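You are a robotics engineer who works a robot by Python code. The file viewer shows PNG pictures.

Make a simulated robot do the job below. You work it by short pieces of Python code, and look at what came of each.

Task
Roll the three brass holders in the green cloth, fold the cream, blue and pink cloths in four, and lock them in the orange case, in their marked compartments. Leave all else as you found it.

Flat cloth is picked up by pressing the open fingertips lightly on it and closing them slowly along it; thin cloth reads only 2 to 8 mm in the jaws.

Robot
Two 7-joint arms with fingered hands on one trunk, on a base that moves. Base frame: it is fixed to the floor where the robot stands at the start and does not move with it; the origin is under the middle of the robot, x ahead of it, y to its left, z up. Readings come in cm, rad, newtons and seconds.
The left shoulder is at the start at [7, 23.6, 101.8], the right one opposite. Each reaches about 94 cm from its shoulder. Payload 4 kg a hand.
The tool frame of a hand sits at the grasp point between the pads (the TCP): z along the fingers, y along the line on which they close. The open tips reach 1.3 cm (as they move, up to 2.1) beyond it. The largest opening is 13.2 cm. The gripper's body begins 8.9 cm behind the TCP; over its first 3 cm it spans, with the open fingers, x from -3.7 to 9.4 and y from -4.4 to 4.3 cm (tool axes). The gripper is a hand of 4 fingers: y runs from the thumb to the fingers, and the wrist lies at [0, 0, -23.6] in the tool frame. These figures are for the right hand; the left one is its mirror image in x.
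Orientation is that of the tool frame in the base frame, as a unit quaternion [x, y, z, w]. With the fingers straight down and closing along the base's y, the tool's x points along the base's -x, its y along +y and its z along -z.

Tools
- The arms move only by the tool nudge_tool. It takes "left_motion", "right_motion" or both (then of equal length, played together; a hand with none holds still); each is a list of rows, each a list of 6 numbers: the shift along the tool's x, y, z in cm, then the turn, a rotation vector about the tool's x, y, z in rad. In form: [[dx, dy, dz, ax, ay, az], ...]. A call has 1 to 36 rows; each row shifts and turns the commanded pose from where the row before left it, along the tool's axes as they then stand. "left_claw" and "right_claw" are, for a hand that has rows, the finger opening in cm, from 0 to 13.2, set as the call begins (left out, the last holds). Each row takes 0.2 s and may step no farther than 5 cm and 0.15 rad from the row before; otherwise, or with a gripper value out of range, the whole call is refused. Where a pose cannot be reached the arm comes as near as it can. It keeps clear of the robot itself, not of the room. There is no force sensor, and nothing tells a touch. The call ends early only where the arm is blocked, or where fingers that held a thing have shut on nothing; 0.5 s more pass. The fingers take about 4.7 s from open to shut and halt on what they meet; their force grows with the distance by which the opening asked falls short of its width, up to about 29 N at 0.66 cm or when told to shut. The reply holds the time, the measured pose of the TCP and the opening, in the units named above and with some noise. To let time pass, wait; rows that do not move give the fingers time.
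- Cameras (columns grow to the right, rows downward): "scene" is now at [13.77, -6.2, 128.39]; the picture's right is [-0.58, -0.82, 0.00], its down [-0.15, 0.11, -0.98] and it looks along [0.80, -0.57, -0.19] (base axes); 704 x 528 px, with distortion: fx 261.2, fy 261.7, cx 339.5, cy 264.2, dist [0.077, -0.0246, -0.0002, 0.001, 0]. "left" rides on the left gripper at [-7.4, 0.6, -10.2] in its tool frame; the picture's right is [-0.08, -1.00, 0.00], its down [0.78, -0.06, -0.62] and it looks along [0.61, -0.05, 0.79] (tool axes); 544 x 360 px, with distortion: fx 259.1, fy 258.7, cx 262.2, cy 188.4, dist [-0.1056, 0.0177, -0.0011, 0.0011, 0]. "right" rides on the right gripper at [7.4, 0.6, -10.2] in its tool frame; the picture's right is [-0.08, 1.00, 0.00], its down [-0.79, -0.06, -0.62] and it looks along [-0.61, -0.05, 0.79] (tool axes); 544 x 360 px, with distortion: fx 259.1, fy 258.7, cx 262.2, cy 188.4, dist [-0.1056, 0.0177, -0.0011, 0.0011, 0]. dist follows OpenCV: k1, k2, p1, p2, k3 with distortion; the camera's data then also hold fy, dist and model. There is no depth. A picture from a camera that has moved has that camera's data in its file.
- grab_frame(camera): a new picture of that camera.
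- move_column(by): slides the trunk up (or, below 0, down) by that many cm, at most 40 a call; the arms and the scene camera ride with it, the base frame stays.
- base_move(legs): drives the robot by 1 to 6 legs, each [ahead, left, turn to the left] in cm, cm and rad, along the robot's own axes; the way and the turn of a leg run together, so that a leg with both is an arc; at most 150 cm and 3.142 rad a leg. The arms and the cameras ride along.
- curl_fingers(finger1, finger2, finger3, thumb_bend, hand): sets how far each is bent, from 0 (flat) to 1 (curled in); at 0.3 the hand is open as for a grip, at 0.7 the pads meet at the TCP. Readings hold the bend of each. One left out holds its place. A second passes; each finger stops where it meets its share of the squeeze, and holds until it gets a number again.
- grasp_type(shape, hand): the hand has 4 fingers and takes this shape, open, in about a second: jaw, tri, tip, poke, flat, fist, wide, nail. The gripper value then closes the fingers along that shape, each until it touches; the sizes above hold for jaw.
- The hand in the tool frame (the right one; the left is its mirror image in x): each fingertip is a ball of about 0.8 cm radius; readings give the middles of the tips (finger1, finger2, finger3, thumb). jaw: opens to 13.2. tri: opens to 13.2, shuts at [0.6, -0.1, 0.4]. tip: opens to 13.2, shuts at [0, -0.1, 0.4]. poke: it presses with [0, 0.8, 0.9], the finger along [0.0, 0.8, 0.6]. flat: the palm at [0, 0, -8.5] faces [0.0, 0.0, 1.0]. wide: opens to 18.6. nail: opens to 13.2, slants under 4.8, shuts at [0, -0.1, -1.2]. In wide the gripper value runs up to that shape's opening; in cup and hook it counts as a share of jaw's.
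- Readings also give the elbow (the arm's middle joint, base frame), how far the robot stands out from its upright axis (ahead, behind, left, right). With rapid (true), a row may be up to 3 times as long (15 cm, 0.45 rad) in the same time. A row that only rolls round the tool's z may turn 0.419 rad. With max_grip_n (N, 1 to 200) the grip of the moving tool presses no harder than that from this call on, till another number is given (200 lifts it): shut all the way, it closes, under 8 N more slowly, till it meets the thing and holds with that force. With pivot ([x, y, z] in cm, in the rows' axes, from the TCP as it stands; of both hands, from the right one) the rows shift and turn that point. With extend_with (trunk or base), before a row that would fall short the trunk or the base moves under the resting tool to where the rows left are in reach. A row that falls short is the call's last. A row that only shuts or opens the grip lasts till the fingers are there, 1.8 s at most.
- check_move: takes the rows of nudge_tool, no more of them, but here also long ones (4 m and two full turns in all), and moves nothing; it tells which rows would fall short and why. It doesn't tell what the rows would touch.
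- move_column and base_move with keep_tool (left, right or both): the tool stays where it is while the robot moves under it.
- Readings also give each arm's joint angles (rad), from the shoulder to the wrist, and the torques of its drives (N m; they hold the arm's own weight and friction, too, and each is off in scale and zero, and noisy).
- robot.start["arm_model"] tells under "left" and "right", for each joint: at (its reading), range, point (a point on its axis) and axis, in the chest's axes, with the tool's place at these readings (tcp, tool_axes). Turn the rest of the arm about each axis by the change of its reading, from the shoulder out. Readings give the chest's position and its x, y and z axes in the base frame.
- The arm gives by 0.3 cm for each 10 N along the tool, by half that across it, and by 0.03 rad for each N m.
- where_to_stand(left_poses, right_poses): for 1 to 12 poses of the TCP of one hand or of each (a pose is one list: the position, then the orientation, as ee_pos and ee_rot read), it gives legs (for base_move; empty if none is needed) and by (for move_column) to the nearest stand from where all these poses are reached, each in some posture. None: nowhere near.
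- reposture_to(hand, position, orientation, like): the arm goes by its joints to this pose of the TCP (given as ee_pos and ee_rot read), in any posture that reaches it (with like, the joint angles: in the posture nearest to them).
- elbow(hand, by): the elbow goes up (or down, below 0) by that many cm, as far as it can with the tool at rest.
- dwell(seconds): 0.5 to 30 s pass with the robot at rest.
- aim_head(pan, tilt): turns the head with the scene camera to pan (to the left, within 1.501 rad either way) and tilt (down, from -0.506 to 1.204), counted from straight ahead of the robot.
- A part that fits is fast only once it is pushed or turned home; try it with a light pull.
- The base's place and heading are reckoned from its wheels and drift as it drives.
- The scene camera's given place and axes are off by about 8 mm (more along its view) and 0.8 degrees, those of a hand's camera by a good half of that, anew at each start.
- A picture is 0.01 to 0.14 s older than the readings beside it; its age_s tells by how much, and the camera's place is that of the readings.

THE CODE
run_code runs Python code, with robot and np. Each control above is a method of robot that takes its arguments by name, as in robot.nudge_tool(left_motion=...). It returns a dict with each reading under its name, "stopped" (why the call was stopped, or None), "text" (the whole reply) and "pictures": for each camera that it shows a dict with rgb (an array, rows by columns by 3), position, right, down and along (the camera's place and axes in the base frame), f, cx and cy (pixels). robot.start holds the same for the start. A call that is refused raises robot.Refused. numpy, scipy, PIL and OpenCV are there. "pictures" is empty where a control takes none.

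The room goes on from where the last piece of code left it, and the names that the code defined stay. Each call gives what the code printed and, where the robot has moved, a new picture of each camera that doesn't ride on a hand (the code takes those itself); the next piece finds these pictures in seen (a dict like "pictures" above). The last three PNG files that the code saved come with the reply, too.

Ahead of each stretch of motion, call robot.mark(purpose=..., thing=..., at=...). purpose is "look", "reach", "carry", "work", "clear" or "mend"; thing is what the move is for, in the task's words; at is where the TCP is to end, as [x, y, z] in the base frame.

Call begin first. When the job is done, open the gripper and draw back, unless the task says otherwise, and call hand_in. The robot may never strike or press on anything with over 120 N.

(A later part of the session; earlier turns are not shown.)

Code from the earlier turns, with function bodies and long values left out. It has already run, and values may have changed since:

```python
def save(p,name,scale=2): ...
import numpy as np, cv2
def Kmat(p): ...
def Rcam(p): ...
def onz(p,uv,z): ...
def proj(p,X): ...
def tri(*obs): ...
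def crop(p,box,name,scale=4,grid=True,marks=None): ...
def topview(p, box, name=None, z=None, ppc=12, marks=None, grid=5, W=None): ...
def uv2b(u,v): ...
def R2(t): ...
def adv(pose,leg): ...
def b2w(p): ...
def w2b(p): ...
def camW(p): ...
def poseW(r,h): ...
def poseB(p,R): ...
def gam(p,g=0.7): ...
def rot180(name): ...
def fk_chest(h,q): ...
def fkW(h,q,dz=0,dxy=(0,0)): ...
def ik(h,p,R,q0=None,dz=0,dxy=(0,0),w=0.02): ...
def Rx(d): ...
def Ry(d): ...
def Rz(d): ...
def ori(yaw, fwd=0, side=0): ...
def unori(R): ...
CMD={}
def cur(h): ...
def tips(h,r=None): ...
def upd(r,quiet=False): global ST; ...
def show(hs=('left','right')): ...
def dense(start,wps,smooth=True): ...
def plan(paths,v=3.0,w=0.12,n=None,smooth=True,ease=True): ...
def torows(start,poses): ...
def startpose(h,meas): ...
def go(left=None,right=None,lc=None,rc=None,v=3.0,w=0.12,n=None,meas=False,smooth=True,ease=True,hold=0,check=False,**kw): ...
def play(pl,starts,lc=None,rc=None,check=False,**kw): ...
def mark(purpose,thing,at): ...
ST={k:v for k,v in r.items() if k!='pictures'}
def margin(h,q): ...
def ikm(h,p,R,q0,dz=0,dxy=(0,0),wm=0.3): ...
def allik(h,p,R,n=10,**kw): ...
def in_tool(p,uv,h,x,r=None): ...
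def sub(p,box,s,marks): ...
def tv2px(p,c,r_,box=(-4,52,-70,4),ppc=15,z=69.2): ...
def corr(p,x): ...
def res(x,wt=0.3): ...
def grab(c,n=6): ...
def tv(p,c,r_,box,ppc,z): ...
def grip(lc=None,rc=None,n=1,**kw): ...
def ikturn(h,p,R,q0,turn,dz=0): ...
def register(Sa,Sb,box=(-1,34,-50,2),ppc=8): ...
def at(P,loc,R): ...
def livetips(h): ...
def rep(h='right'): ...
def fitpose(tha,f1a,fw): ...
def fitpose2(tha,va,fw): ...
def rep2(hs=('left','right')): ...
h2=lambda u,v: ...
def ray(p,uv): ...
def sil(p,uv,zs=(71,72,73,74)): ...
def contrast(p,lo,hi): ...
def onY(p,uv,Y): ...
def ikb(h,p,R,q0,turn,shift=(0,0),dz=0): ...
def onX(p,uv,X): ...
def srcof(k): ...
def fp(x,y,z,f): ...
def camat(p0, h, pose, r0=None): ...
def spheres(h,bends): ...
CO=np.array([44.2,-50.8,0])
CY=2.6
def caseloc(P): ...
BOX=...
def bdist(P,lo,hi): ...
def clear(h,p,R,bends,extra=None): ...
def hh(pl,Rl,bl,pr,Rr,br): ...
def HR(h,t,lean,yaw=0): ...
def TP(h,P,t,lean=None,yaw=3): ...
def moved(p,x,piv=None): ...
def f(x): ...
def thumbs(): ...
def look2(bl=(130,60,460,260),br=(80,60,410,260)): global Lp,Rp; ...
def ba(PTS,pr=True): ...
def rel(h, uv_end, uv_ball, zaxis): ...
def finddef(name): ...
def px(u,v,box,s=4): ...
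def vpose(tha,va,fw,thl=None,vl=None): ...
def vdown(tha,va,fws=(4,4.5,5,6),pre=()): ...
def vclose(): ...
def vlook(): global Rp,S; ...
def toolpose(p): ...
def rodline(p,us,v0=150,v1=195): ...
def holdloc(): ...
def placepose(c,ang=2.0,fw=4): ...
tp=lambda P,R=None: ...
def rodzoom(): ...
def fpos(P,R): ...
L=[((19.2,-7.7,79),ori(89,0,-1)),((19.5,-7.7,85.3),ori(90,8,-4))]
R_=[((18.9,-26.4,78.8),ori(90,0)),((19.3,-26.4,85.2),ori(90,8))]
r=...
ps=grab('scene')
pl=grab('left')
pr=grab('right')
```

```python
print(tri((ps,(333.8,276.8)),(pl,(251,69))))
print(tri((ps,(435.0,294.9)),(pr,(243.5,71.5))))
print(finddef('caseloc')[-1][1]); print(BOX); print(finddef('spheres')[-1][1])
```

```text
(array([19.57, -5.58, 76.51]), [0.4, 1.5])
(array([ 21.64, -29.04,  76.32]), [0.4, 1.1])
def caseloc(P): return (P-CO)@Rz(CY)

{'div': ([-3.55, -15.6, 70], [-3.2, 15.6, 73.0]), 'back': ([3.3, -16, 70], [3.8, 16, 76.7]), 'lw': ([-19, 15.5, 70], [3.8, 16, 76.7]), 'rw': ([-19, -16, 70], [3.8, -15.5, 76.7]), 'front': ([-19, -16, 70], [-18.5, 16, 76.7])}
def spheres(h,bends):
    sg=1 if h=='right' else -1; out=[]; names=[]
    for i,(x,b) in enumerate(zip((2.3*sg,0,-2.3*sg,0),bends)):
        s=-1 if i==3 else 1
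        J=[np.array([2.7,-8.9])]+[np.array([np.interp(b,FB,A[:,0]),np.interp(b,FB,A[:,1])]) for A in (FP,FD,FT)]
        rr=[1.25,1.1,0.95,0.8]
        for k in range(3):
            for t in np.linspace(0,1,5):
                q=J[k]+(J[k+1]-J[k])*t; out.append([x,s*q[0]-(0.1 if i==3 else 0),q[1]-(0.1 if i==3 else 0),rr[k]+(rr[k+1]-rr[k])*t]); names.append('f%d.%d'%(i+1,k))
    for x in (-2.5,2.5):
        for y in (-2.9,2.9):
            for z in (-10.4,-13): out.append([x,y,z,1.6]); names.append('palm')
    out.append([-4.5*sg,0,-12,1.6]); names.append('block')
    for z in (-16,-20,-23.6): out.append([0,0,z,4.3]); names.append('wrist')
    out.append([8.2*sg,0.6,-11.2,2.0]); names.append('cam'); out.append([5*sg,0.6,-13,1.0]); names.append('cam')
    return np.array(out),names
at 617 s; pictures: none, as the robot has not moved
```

```python
r=robot.base_move(legs=[[0,0,-0.5]]); upd(r); CMD.clear()
show(); print({k:v for k,v in ST.items() if 'base' in k or 'head' in k})
ps=grab('scene'); pl=grab('left'); pr=grab('right')
save(gam(ps),'a.png')
save(gam(pl),'b.png'); save(gam(pr),'c.png')
print(CO,CY)
```

```text
left [ 20.41 -35.77  85.3 ] [62.   5.3 -7.1] w 1.57 q [2.105, 0.154, -1.923, 1.466, -1.218, 0.464, -0.518] tau [22.2, 3.53, 7.67, -4.17, 0.22, -0.22, 0.08]
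   tips [[23.14, -34.49, 85.96], [19.38, -35.19, 84.28], [16.73, -36.53, 84.45], [20.5, -35.8, 85.26]] bend [0.83, 0.66, 0.57, 0.74]
right [ 11.57 -52.22  85.21] [61.9  7.2 -3.5] w 1.5 q [2.314, 0.578, -2.114, 1.934, -1.257, 0.389, 0.0] tau [17.38, -3.23, 8.36, -4.25, 0.11, -0.2, -0.09]
   tips [[12.06, -55.11, 86.06], [10.63, -51.69, 83.98], [10.07, -48.89, 84.32], [11.45, -52.28, 85.4]] bend [0.82, 0.66, 0.57, 0.76]
t 618.6 chest z 101.81
{'robot x, y, heading': [47.51, -79.76, 0.964], 'head pan, tilt': [0.002, 0.75]}
[ 44.2 -50.8   0. ] 2.6
at 620 s; pictures: scene, a.png, b.png, c.png
```

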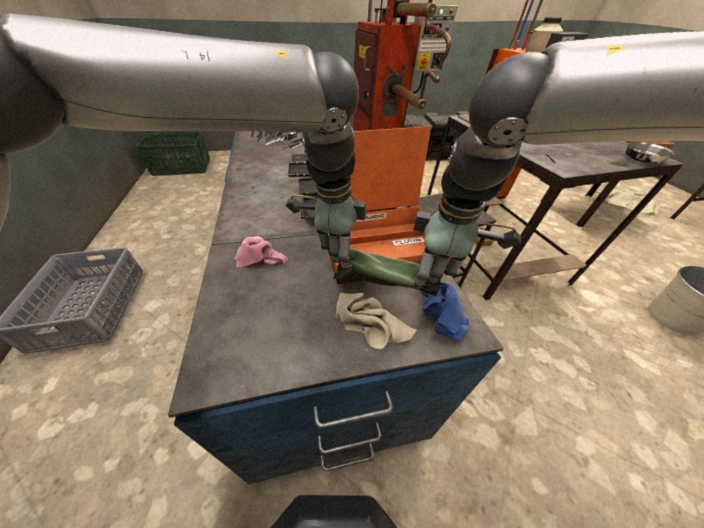

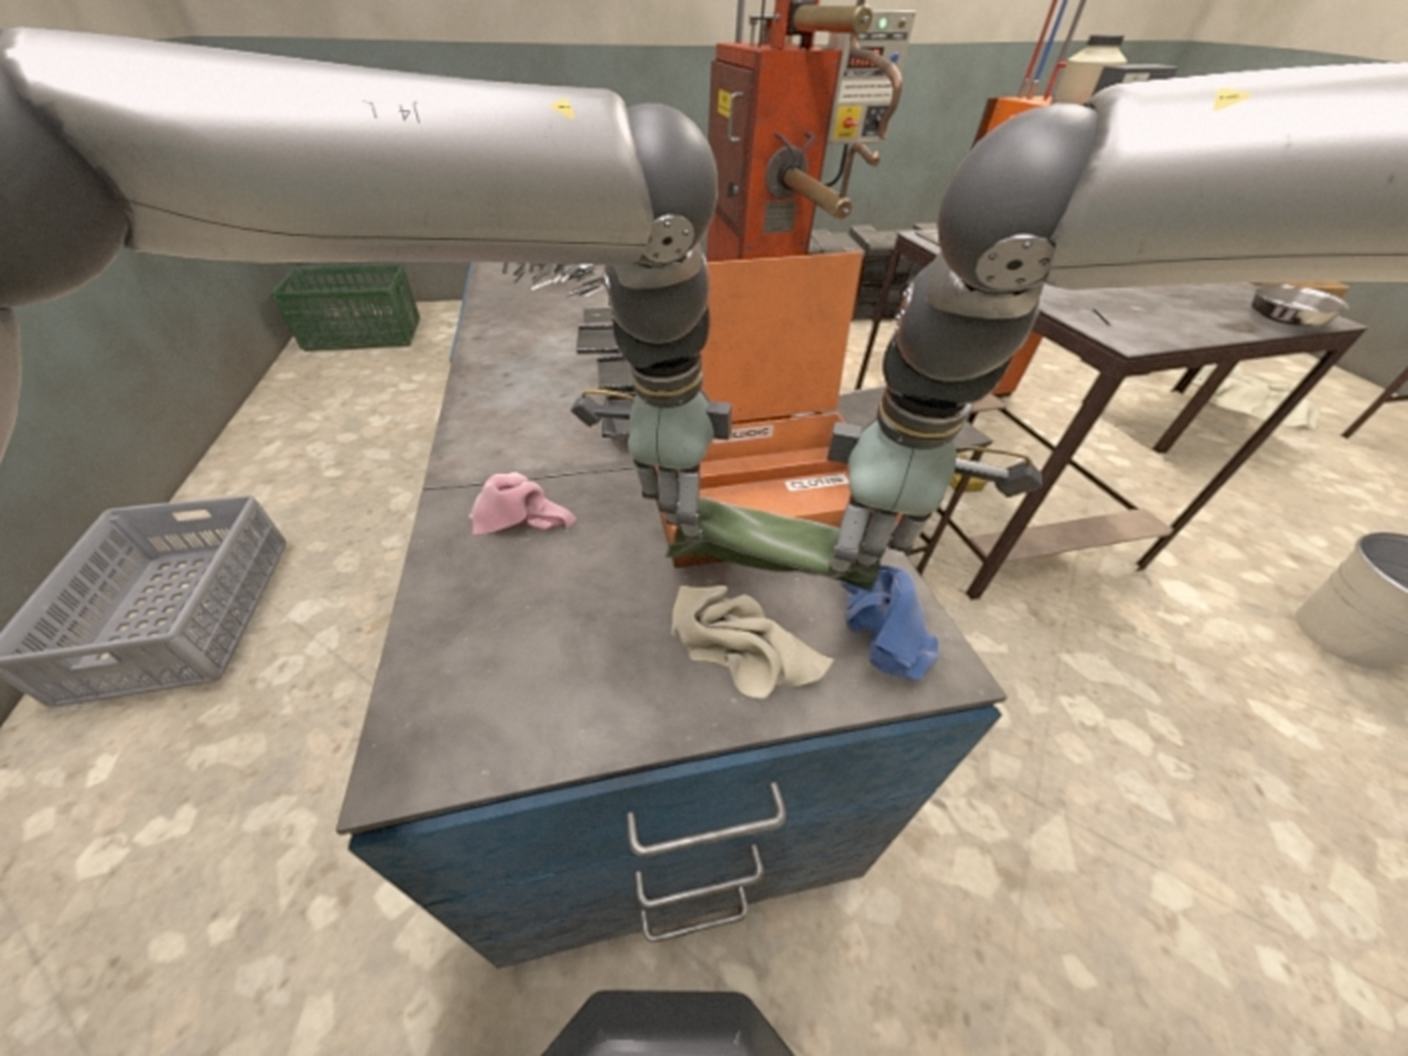

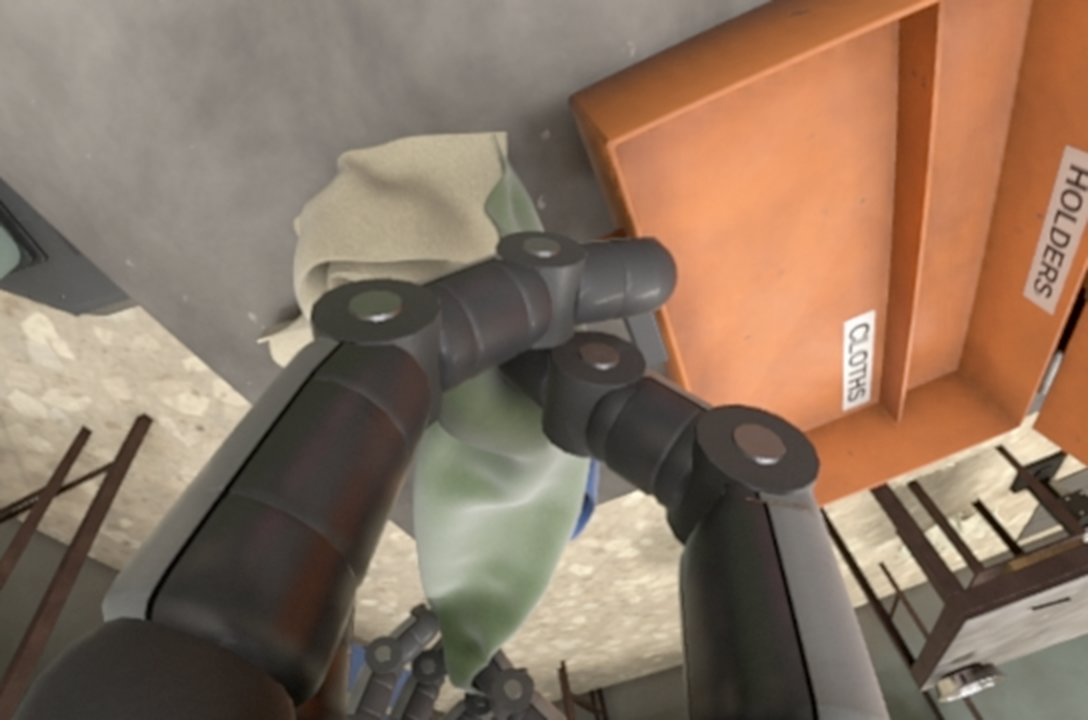

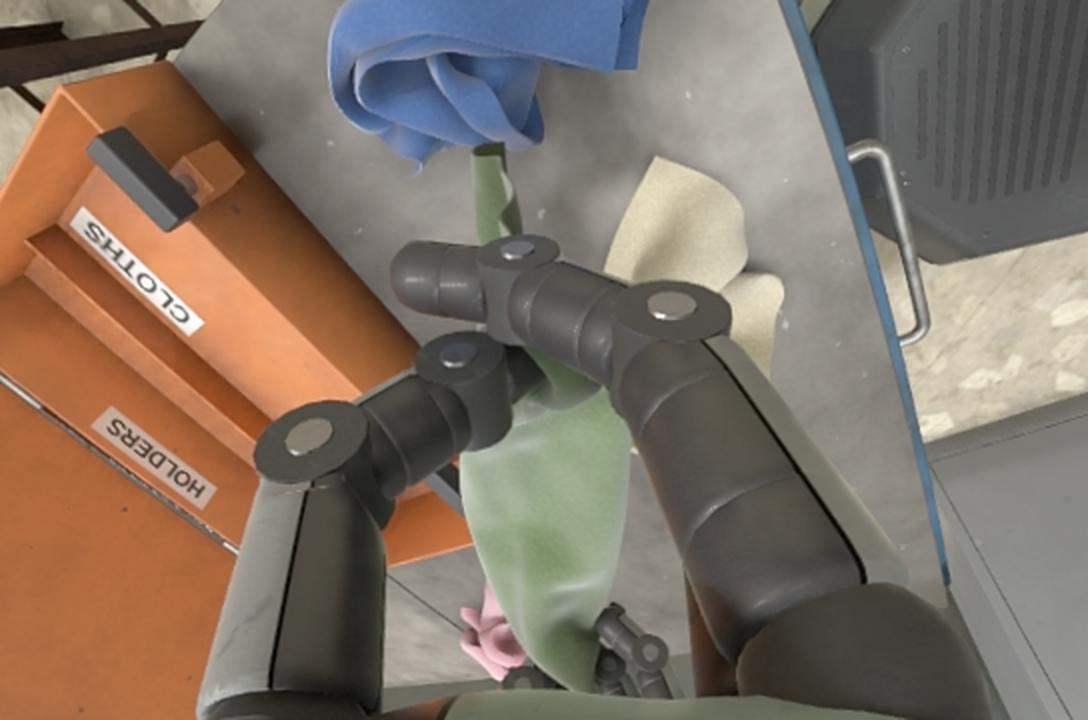

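```python
print('FL rim',onz(pl,(303.5,71.5),76.6))
print('div L',onz(pl,(468,2),73.0),'div R',onz(pl,(451,210),73.0), 'BR rim',onz(pl,(510,213),76.6))
print('FR rim',onz(pr,(31,43.5),76.6),'div R',onz(pr,(12.5,120),73.0))
print('FL rim by right',onz(pr,(236,272),76.6), 'BL', onz(pr,(193,283),76.6))
print('div R tri',tri((pl,(451,210)),(pr,(12.5,120))))
for k in sorted([k for k in globals() if k.startswith('code')])[:0]: pass
import re
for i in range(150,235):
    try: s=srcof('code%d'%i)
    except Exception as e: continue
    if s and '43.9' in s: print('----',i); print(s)
```

```text
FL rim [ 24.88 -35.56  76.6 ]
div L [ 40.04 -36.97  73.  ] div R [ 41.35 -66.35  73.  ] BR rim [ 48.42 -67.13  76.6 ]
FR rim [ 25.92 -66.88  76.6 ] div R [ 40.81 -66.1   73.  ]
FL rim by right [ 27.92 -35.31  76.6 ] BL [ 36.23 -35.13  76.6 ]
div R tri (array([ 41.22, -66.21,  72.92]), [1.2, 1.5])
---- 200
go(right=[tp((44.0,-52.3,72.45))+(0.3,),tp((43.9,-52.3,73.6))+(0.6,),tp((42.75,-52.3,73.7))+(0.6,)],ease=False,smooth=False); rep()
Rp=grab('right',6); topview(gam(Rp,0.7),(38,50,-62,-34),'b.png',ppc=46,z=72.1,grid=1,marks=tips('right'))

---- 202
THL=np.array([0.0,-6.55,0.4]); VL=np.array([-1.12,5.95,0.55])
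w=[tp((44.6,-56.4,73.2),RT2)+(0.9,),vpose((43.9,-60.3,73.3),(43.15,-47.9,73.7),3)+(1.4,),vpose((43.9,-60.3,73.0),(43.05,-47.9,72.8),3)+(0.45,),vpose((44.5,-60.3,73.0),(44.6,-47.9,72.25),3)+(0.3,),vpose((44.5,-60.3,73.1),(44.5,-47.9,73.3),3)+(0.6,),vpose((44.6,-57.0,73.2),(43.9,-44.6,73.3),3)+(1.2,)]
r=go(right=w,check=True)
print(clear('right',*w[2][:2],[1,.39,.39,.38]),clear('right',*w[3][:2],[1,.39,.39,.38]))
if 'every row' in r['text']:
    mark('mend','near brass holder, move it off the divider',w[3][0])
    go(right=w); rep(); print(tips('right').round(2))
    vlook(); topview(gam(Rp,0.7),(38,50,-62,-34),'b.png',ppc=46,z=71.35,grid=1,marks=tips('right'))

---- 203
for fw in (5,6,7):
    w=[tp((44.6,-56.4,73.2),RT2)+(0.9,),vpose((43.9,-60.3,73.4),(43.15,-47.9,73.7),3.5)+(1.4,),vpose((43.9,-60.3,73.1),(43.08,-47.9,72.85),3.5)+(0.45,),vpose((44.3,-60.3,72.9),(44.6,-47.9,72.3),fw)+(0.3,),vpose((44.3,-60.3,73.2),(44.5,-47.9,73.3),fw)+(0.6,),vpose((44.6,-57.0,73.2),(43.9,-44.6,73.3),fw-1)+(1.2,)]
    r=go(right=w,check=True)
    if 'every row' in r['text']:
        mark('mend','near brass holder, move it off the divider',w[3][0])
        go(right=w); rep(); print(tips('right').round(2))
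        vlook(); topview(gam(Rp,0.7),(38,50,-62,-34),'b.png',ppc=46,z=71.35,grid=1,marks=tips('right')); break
at 620 s; pictures: none, as the robot has not moved
```

```python
L=[((25.5,-38.8,87.3),ori(82,18,-11)),((33.5,-41.3,85.0),ori(90,28,-15)),((36.3,-41.4,79.6),ori(91,30,-15)),((39.5,-41.4,78.5),ori(92,30,-15)),((43.4,-41.4,78.3),ori(92,32,-15))]
R_=[((22.3,-57.2,87.3),ori(82,19,-1)),((33.9,-60.0,85.1),ori(90,28,0)),((37.0,-60.1,79.7),ori(91,30,0)),((40.3,-60.1,78.6),ori(92,30,0)),((44.3,-60.1,78.4),ori(92,32,0))]
r=go(left=L,right=R_,v=1.8,check=True)
for (p,R),(q,S) in zip(L,R_):
    print(np.linalg.norm(np.array(p)-np.array(q)).round(2),clear('left',np.array(p),R,[.83,.66,.57,.74]),'\n   ',clear('right',np.array(q),S,[.82,.66,.57,.76]))
pl_=plan({'left':(cur('left'),L),'right':(cur('right'),R_)},1.8,0.12)
print([round(float(np.linalg.norm(a[0]-b[0])),2) for a,b in zip(pl_['left'],pl_['right'])])
```

```text
23 rows: every row is in reach
left fingertips at the last pose, as now bent (base frame): [[94.0, -11.6, 79.2], [96.0, -14.6, 77.1], [97.7, -17.0, 77.0], [96.0, -13.7, 78.4]]
right fingertips at the last pose, as now bent (base frame): [[116.0, -20.2, 80.0], [113.2, -21.0, 76.9], [110.4, -21.8, 76.4], [113.4, -20.6, 78.5]]
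18.68 {'div': (19.0, 'f1.2'), 'back': (21.8, 'f1.2'), 'lw': (9.3, 'f2.2'), 'rw': (27.3, 'f3.2'), 'front': (8.9, 'f2.2'), 'lid': (21.5, 'f1.2')} 
    {'div': (22.4, 'f1.2'), 'back': (26.1, 'f1.2'), 'lw': (20.2, 'f3.2'), 'rw': (13.3, 'f1.2'), 'front': (9.8, 'f2.2'), 'lid': (26.2, 'f1.2')}
18.7 {'div': (12.6, 'f2.2'), 'back': (14.4, 'f1.2'), 'lw': (8.5, 'f2.2'), 'rw': (23.2, 'f3.2'), 'front': (7.8, 'f3.1'), 'lid': (13.8, 'f1.2')} 
    {'div': (12.9, 'f2.2'), 'back': (15.2, 'f1.2'), 'lw': (22.0, 'f3.1'), 'rw': (9.2, 'f2.2'), 'front': (7.3, 'f3.1'), 'lid': (14.5, 'f1.2')}
18.71 {'div': (6.6, 'f2.2'), 'back': (9.3, 'f1.2'), 'lw': (3.8, 'f1.1'), 'rw': (21.9, 'f3.2'), 'front': (5.3, 'f3.0'), 'lid': (9.9, 'f1.2')} 
    {'div': (6.7, 'f2.2'), 'back': (9.8, 'f1.2'), 'lw': (21.2, 'f3.1'), 'rw': (5.1, 'f1.1'), 'front': (5.0, 'f3.0'), 'lid': (10.3, 'f1.2')}
18.72 {'div': (4.0, 'f2.2'), 'back': (6.0, 'f1.2'), 'lw': (3.2, 'f1.1'), 'rw': (21.6, 'f3.2'), 'front': (7.3, 'f3.0'), 'lid': (6.6, 'f1.2')} 
    {'div': (3.9, 'f3.2'), 'back': (6.3, 'f1.2'), 'lw': (21.3, 'f3.1'), 'rw': (4.3, 'f1.1'), 'front': (7.1, 'f3.0'), 'lid': (6.8, 'f1.2')}
18.72 {'div': (3.3, 'f3.2'), 'back': (2.7, 'f1.2'), 'lw': (3.2, 'f1.1'), 'rw': (21.4, 'f3.2'), 'front': (10.8, 'f3.0'), 'lid': (2.8, 'f1.2')} 
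    {'div': (2.7, 'f3.2'), 'back': (3.2, 'f1.2'), 'lw': (21.4, 'f3.1'), 'rw': (4.0, 'f1.1'), 'front': (10.8, 'f3.0'), 'lid': (2.9, 'f1.2')}
[18.64, 18.59, 18.58, 18.6, 18.63, 18.66, 18.67, 18.67, 18.67, 18.67, 18.68, 18.69, 18.69, 18.7, 18.71, 18.71, 18.71, 18.71, 18.72, 18.72, 18.72, 18.72, 18.72]
at 624 s; pictures: scene
```

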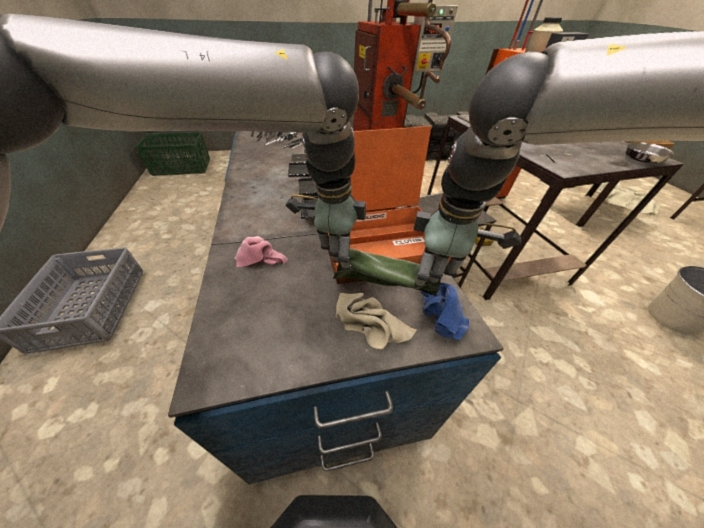

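```python
mark('carry','green cloth with the three holders',(43.6,-41.4,75))
r=go(left=L[:3],right=R_[:3],v=1.6,hold=1); rep2()
ps=grab('scene'); pl=grab('left'); pr=grab('right')
crop(gam(ps),(310,180,470,290),'a.png',scale=8,grid=False)
save(gam(pl),'b.png'); save(gam(pr),'c.png')
```

```text
left cmd z 79.60 meas [ 36.35 -41.3   79.74] [ 91.1  30.3 -14.9] w 1.6 tau [25.03, 1.63, 7.86, -4.46, 0.96, -0.48, -0.03] tips z [80.5  78.38 78.42 79.75]
right cmd z 79.70 meas [ 36.97 -60.08  79.77] [91.  30.  -0.3] w 1.5 tau [24.93, -1.76, 7.62, -4.35, 1.0, -0.6, -0.14] tips z [81.28 78.25 77.88 79.92]
at 630 s; pictures: scene, a.png, b.png, c.png
```

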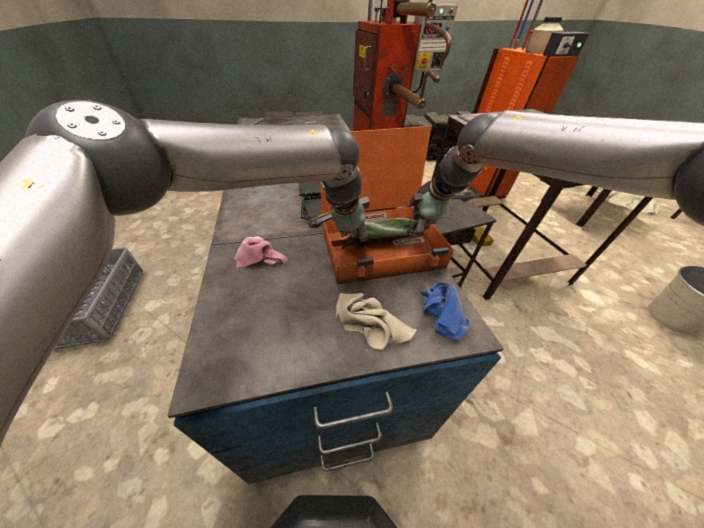

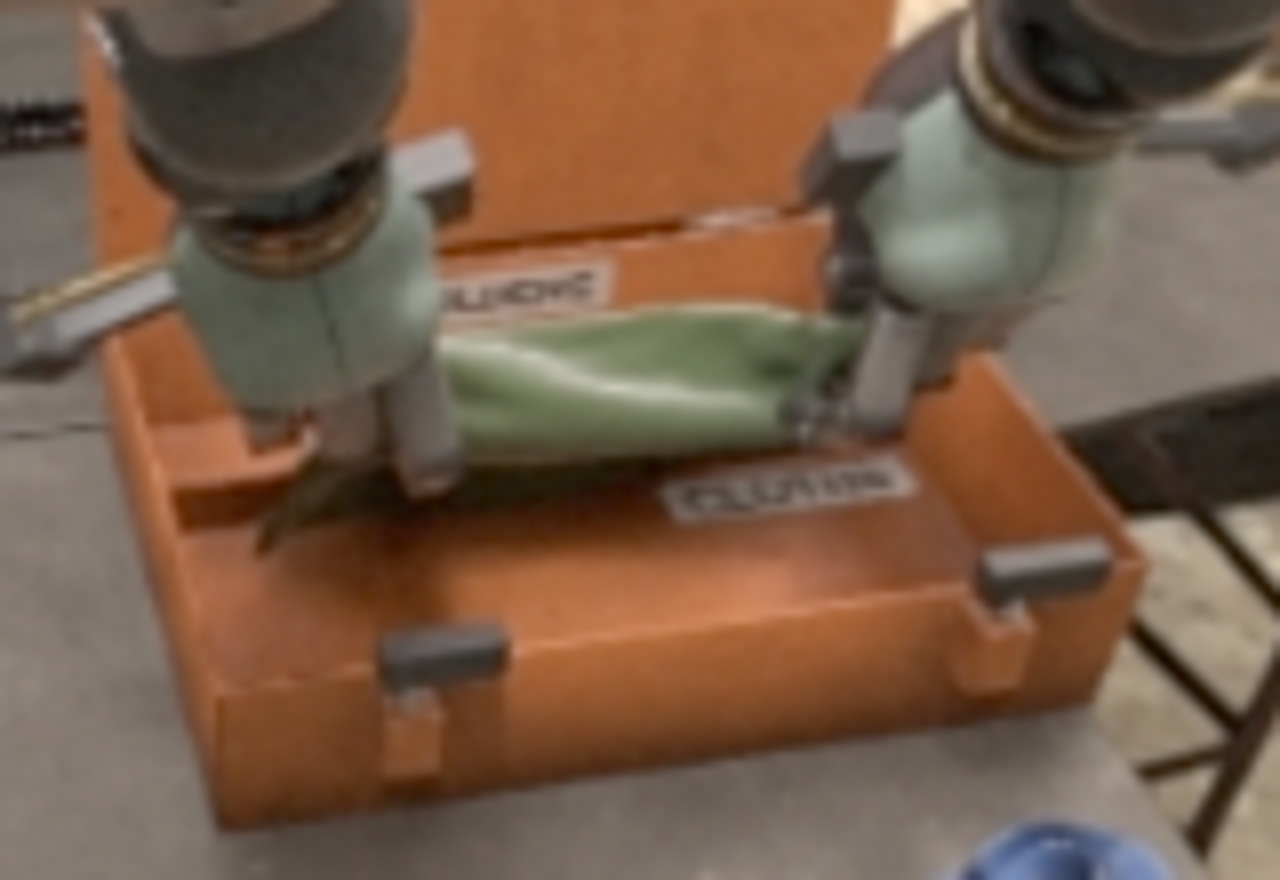

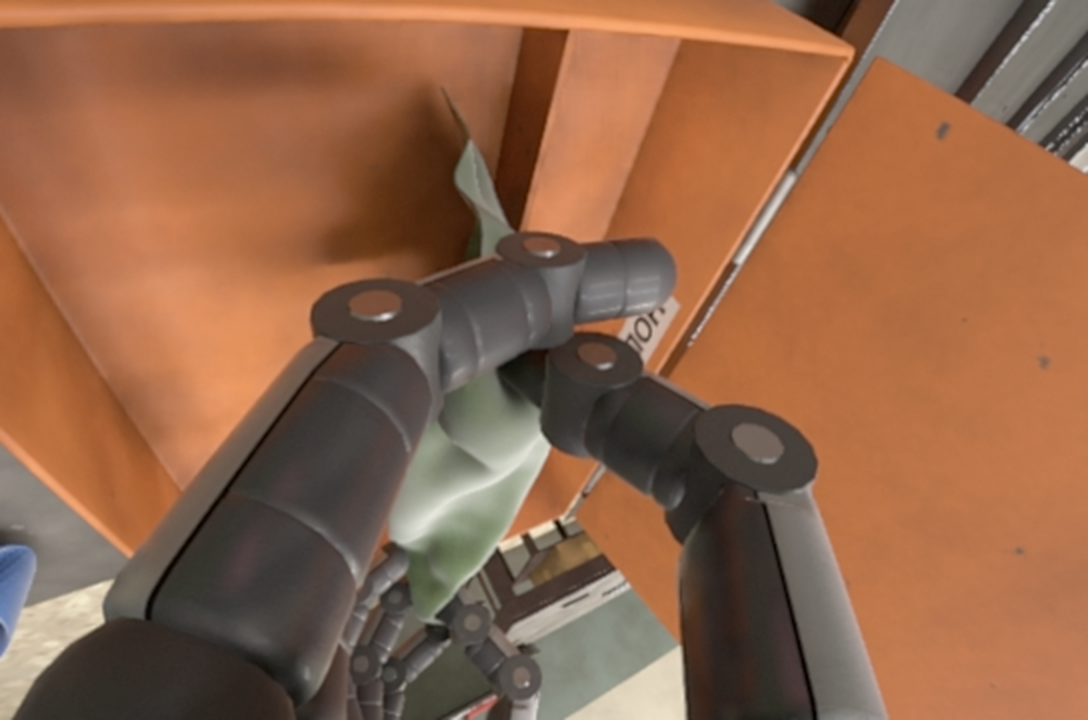

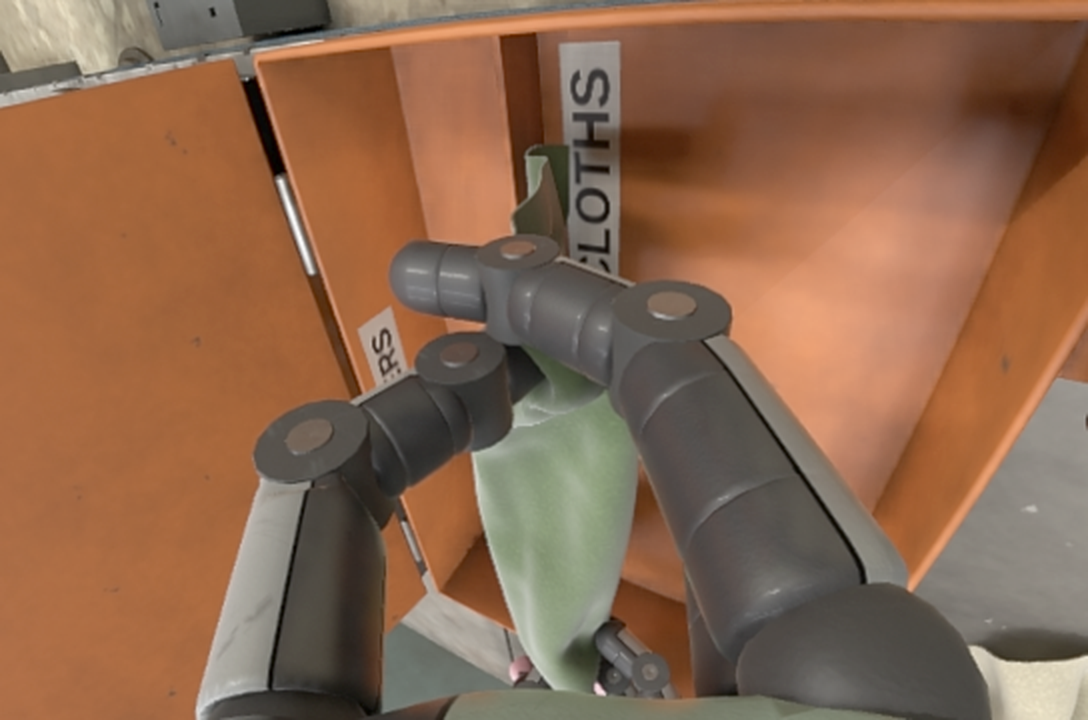

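```python
for X in (35.5,36.5,37.5,38.5): print(X,onX(ps,(387,237),X),onX(ps,(390,219.5),X))
# side silhouettes from the right camera
for uv in [(319,235),(317,270),(305,310),(238,235),(243,270),(258,315)]:
    print(uv,[onY(pr,uv,Y).round(1).tolist() for Y in (-56,-52,-48)])
```

```text
35.5 [ 35.5  -52.01  75.68] [ 35.5  -52.    81.67]
36.5 [ 36.5  -52.45  74.87] [ 36.5  -52.44  80.96]
37.5 [ 37.5  -52.88  74.05] [ 37.5  -52.87  80.25]
38.5 [ 38.5  -53.32  73.23] [ 38.5  -53.31  79.54]
(319, 235) [[34.1, -56.0, 78.8], [35.0, -52.0, 75.3], [36.0, -48.0, 71.8]]
(317, 270) [[33.4, -56.0, 81.1], [34.0, -52.0, 78.4], [34.7, -48.0, 75.7]]
(305, 310) [[33.1, -56.0, 83.3], [33.6, -52.0, 81.3], [34.2, -48.0, 79.4]]
(238, 235) [[38.2, -56.0, 80.9], [40.6, -52.0, 78.1], [43.0, -48.0, 75.4]]
(243, 270) [[36.7, -56.0, 82.8], [38.5, -52.0, 80.7], [40.4, -48.0, 78.6]]
(258, 315) [[34.8, -56.0, 84.4], [36.0, -52.0, 82.9], [37.2, -48.0, 81.4]]
at 630 s; pictures: none, as the robot has not moved
```

```python
L=[((39.5,-41.4,79.1),ori(92,30,-15)),((43.3,-41.4,78.9),ori(92,32,-15)),((43.7,-41.4,77.6),ori(92,32,-15))]
R_=[((40.3,-60.1,79.2),ori(92,30,0)),((44.2,-60.1,79.0),ori(92,32,0)),((44.6,-60.1,77.7),ori(92,32,0))]
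r=go(left=L,right=R_,v=1.0,check=True)
if 'every row' in r['text']:
    r=go(left=L,right=R_,v=1.0); rep2()
ps=grab('scene'); pl=grab('left'); pr=grab('right')
crop(gam(ps),(310,180,470,290),'a.png',scale=8,grid=False)
save(gam(pl),'b.png'); save(gam(pr),'c.png')
```

```text
10 rows: every row is in reach
left fingertips at the last pose, as now bent (base frame): [[94.1, -11.2, 78.5], [96.1, -14.3, 76.4], [97.8, -16.6, 76.3], [96.0, -13.5, 77.7]]
right fingertips at the last pose, as now bent (base frame): [[116.1, -19.9, 79.3], [113.3, -20.8, 76.2], [110.6, -21.5, 75.8], [113.5, -20.3, 77.9]]
left cmd z 77.60 meas [ 43.81 -41.42  77.74] [ 92.3  32.2 -15.1] w 1.6 tau [27.23, 2.41, 5.73, -4.4, 1.18, -0.53, 0.05] tips z [78.5  76.37 76.4  77.75]
right cmd z 77.70 meas [ 44.62 -60.07  77.79] [91.9 31.8 -0.1] w 1.5 tau [28.22, 0.02, 4.95, -4.63, 1.06, -0.6, -0.09] tips z [79.35 76.25 75.81 77.94]
at 634 s; pictures: scene, a.png, b.png, c.png
```

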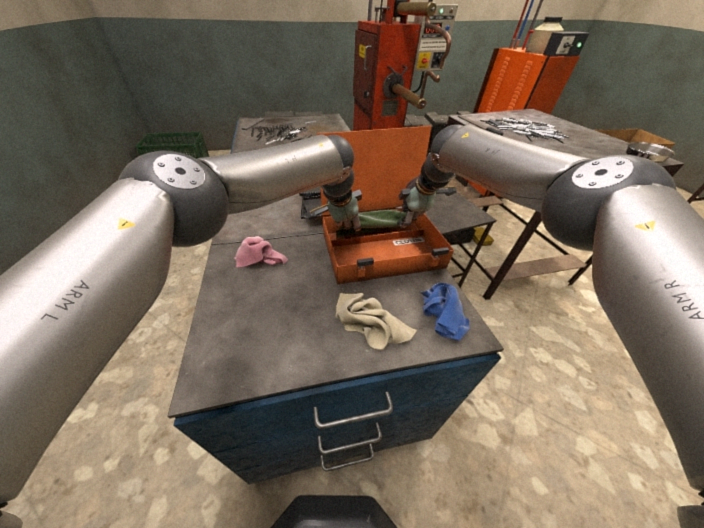

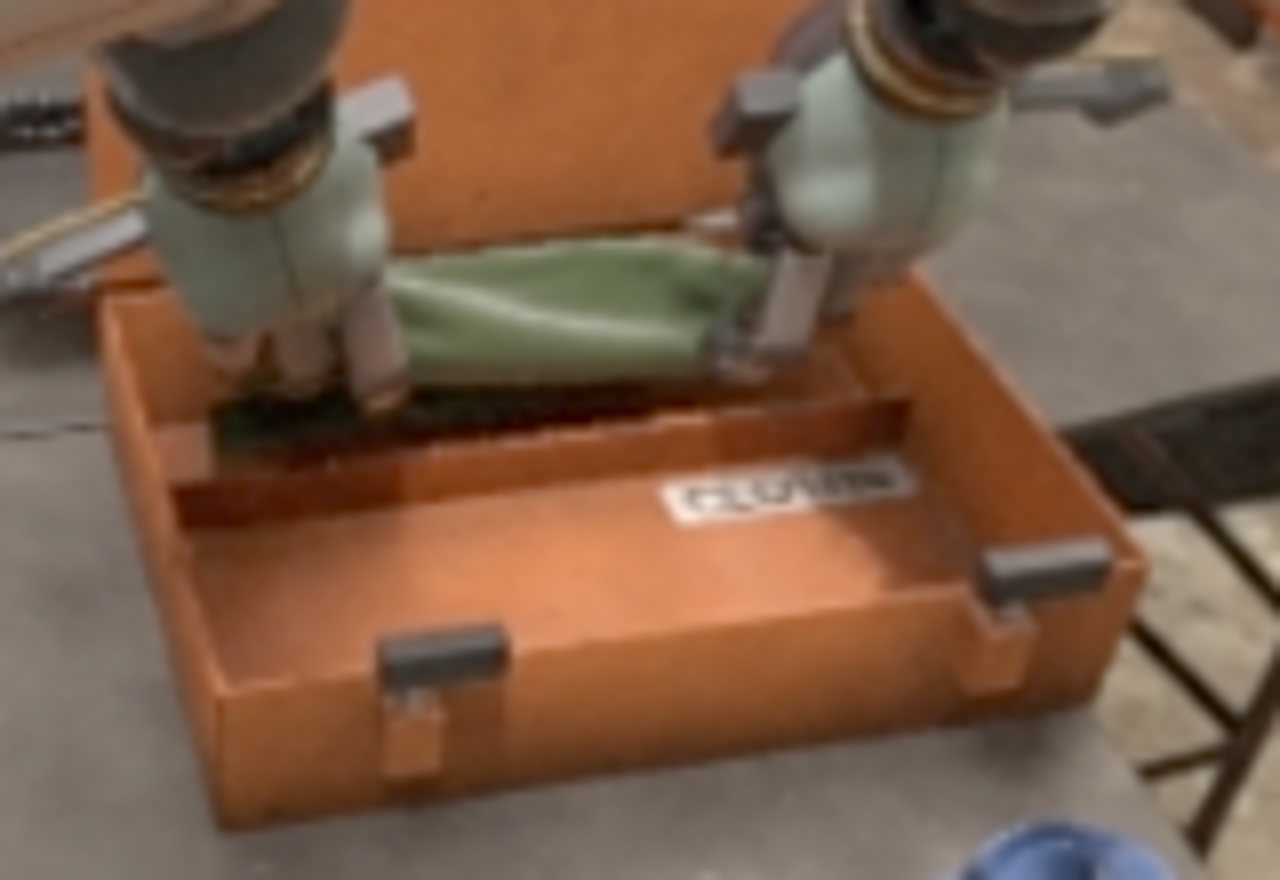

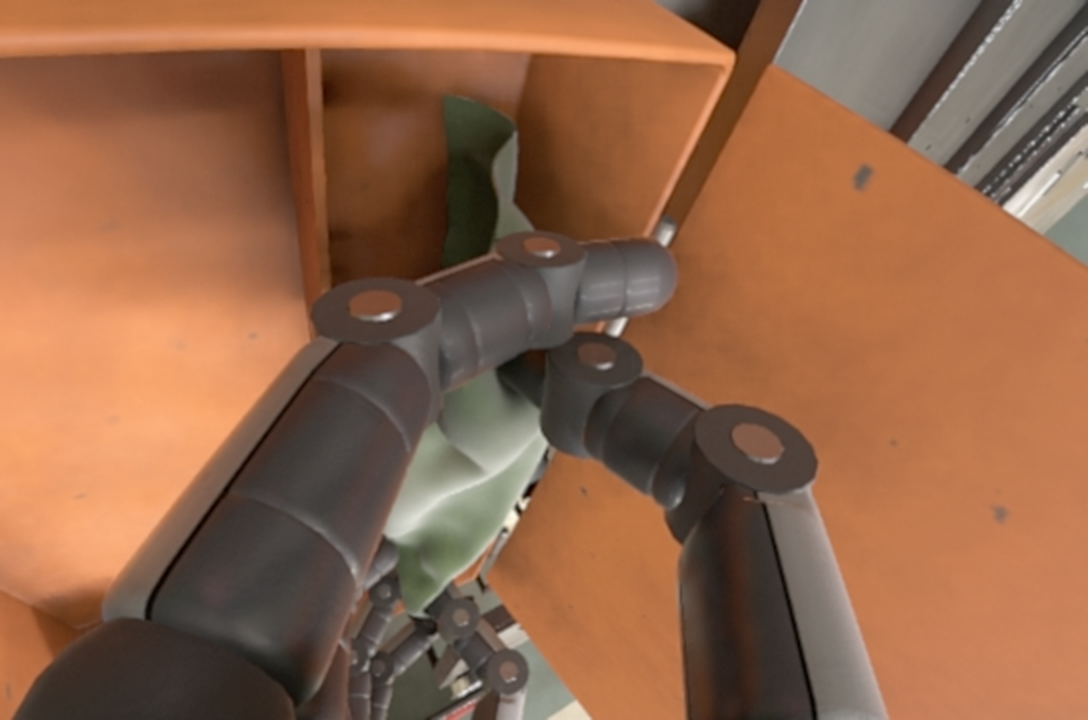

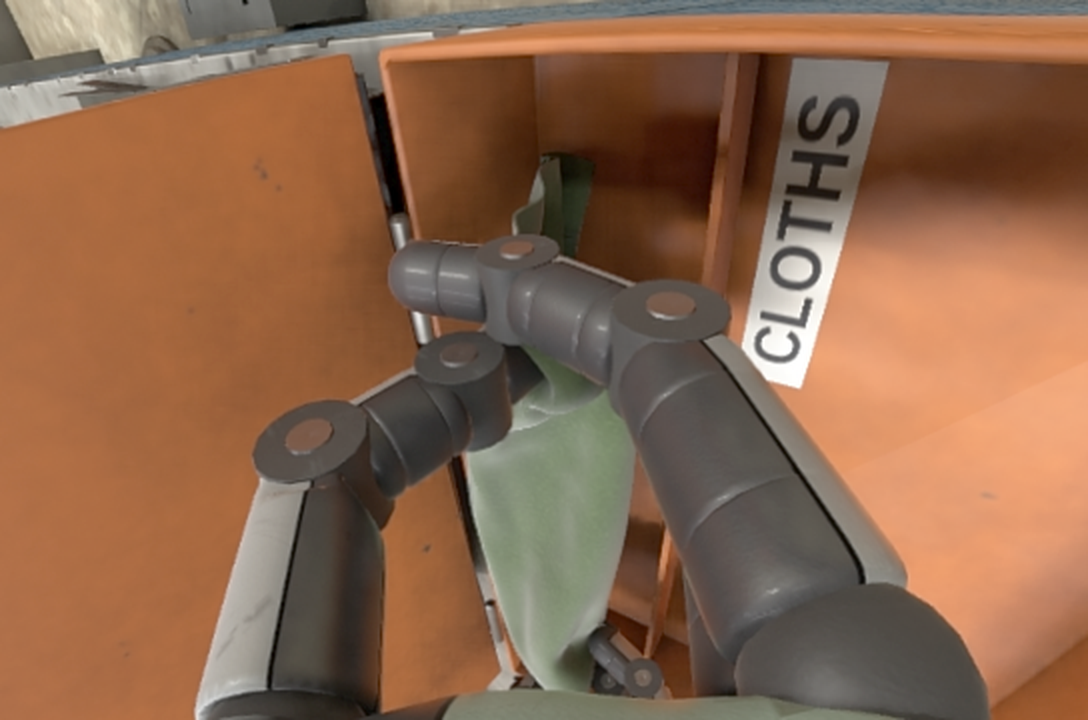

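```python
CO=np.array([44.15,-51.1,0]); CY=2.3
L=[((43.8,-41.4,76.2),ori(92,32,-15)),((43.7,-41.5,74.9),ori(92,32,-15))]
R_=[((44.7,-60.1,76.4),ori(92,32,0)),((44.7,-60.0,75.15),ori(92,32,0))]
print(clear('left',np.array(L[-1][0]),L[-1][1],[.83,.66,.57,.74])); print(clear('right',np.array(R_[-1][0]),R_[-1][1],[.82,.66,.57,.76]))
for b in ([.7,.62,.57,.6],[.66,.6,.57,.58],[.6,.58,.57,.58]):
    print(b,clear('left',np.array(L[-1][0]),L[-1][1],b),'\n   ',clear('right',np.array(R_[-1][0]),R_[-1][1],b))
r=go(left=L,right=R_,v=0.7,check=True)
```

```text
{'div': (0.1, 'f3.2'), 'back': (1.2, 'f1.2'), 'lw': (1.7, 'f1.0'), 'rw': (21.6, 'f3.2'), 'front': (9.8, 'palm'), 'lid': (2.5, 'f4.1')}
{'div': (-0.3, 'f3.2'), 'back': (1.0, 'f1.2'), 'lw': (19.8, 'block'), 'rw': (3.3, 'f1.1'), 'front': (10.6, 'palm'), 'lid': (1.7, 'f1.2')}
[0.7, 0.62, 0.57, 0.6] {'div': (-0.1, 'f2.2'), 'back': (-0.1, 'f4.2'), 'lw': (1.7, 'f1.0'), 'rw': (21.6, 'f3.2'), 'front': (9.8, 'palm'), 'lid': (0.6, 'f4.1')} 
    {'div': (-0.3, 'f3.2'), 'back': (-0.2, 'f4.2'), 'lw': (19.8, 'block'), 'rw': (3.3, 'f1.0'), 'front': (10.6, 'palm'), 'lid': (0.5, 'f4.1')}
[0.66, 0.6, 0.57, 0.58] {'div': (-0.2, 'f2.2'), 'back': (-0.3, 'f4.2'), 'lw': (1.7, 'f1.0'), 'rw': (21.6, 'f3.2'), 'front': (9.8, 'palm'), 'lid': (0.4, 'f4.1')} 
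    {'div': (-0.3, 'f3.2'), 'back': (-0.4, 'f4.2'), 'lw': (19.8, 'block'), 'rw': (3.3, 'f1.0'), 'front': (10.6, 'palm'), 'lid': (0.3, 'f4.1')}
[0.6, 0.58, 0.57, 0.58] {'div': (-0.9, 'f1.2'), 'back': (-0.3, 'f4.2'), 'lw': (1.6, 'f1.0'), 'rw': (21.6, 'f3.2'), 'front': (9.8, 'palm'), 'lid': (0.4, 'f4.1')} 
    {'div': (-0.3, 'f3.2'), 'back': (-0.4, 'f4.2'), 'lw': (19.8, 'block'), 'rw': (3.3, 'f1.0'), 'front': (10.6, 'palm'), 'lid': (0.3, 'f4.1')}
5 rows: every row is in reach
left fingertips at the last pose, as now bent (base frame): [[94.2, -11.3, 75.8], [96.2, -14.3, 73.7], [97.9, -16.7, 73.6], [96.1, -13.6, 75.0]]
right fingertips at the last pose, as now bent (base frame): [[116.0, -19.8, 76.8], [113.2, -20.7, 73.7], [110.5, -21.4, 73.2], [113.4, -20.2, 75.3]]
at 638 s; pictures: scene
```

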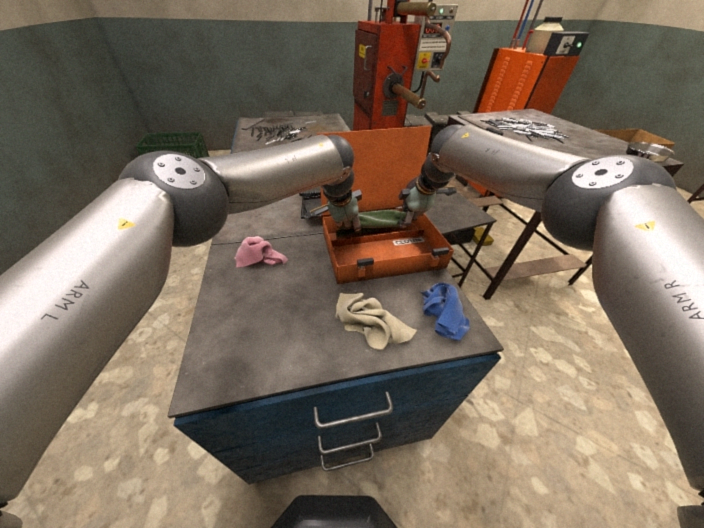

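```python
L=[((43.8,-41.4,76.4),ori(92,32,-15)),((43.5,-41.5,75.3),ori(92,32,-15))]
R_=[((44.7,-60.1,76.6),ori(92,32,0)),((44.45,-60.0,75.65),ori(92,32,0))]
print(clear('left',np.array(L[-1][0]),L[-1][1],[.83,.66,.57,.74])); print(clear('right',np.array(R_[-1][0]),R_[-1][1],[.82,.66,.57,.76]))
for b in ([.62,.6,.57,.6],):
    print(b,clear('left',np.array(L[-1][0]),L[-1][1],b),'\n   ',clear('right',np.array(R_[-1][0]),R_[-1][1],b))
r=go(left=L,right=R_,v=0.7); rep2()
ps=grab('scene'); pl=grab('left'); pr=grab('right')
crop(gam(ps),(310,180,470,290),'a.png',scale=8,grid=False)
save(gam(pl),'b.png'); save(gam(pr),'c.png')
```

```text
{'div': (0.4, 'f3.2'), 'back': (1.4, 'f1.2'), 'lw': (1.8, 'f1.0'), 'rw': (21.6, 'f3.2'), 'front': (9.9, 'palm'), 'lid': (2.1, 'f1.2')}
{'div': (0.1, 'f3.2'), 'back': (1.3, 'f1.2'), 'lw': (20.0, 'block'), 'rw': (3.4, 'f1.1'), 'front': (10.6, 'palm'), 'lid': (2.0, 'f1.2')}
[0.62, 0.6, 0.57, 0.6] {'div': (-0.4, 'f1.2'), 'back': (0.2, 'f4.2'), 'lw': (1.8, 'f1.0'), 'rw': (21.6, 'f3.2'), 'front': (9.9, 'palm'), 'lid': (0.9, 'f4.1')} 
    {'div': (0.1, 'f3.2'), 'back': (0.2, 'f4.2'), 'lw': (20.0, 'block'), 'rw': (3.3, 'f1.0'), 'front': (10.6, 'palm'), 'lid': (0.8, 'f4.1')}
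left cmd z 75.30 meas [ 43.64 -41.51  75.44] [ 92.3  32.3 -15.1] w 1.6 tau [27.2, 0.7, 6.17, -4.11, 1.13, -0.61, 0.11] tips z [76.2  74.07 74.09 75.45]
right cmd z 75.65 meas [ 44.42 -59.92  75.69] [92.  31.9 -0.1] w 1.5 tau [28.1, -0.08, 5.29, -5.12, 1.29, -0.57, -0.1] tips z [77.25 74.15 73.71 75.84]
at 644 s; pictures: scene, a.png, b.png, c.png
```

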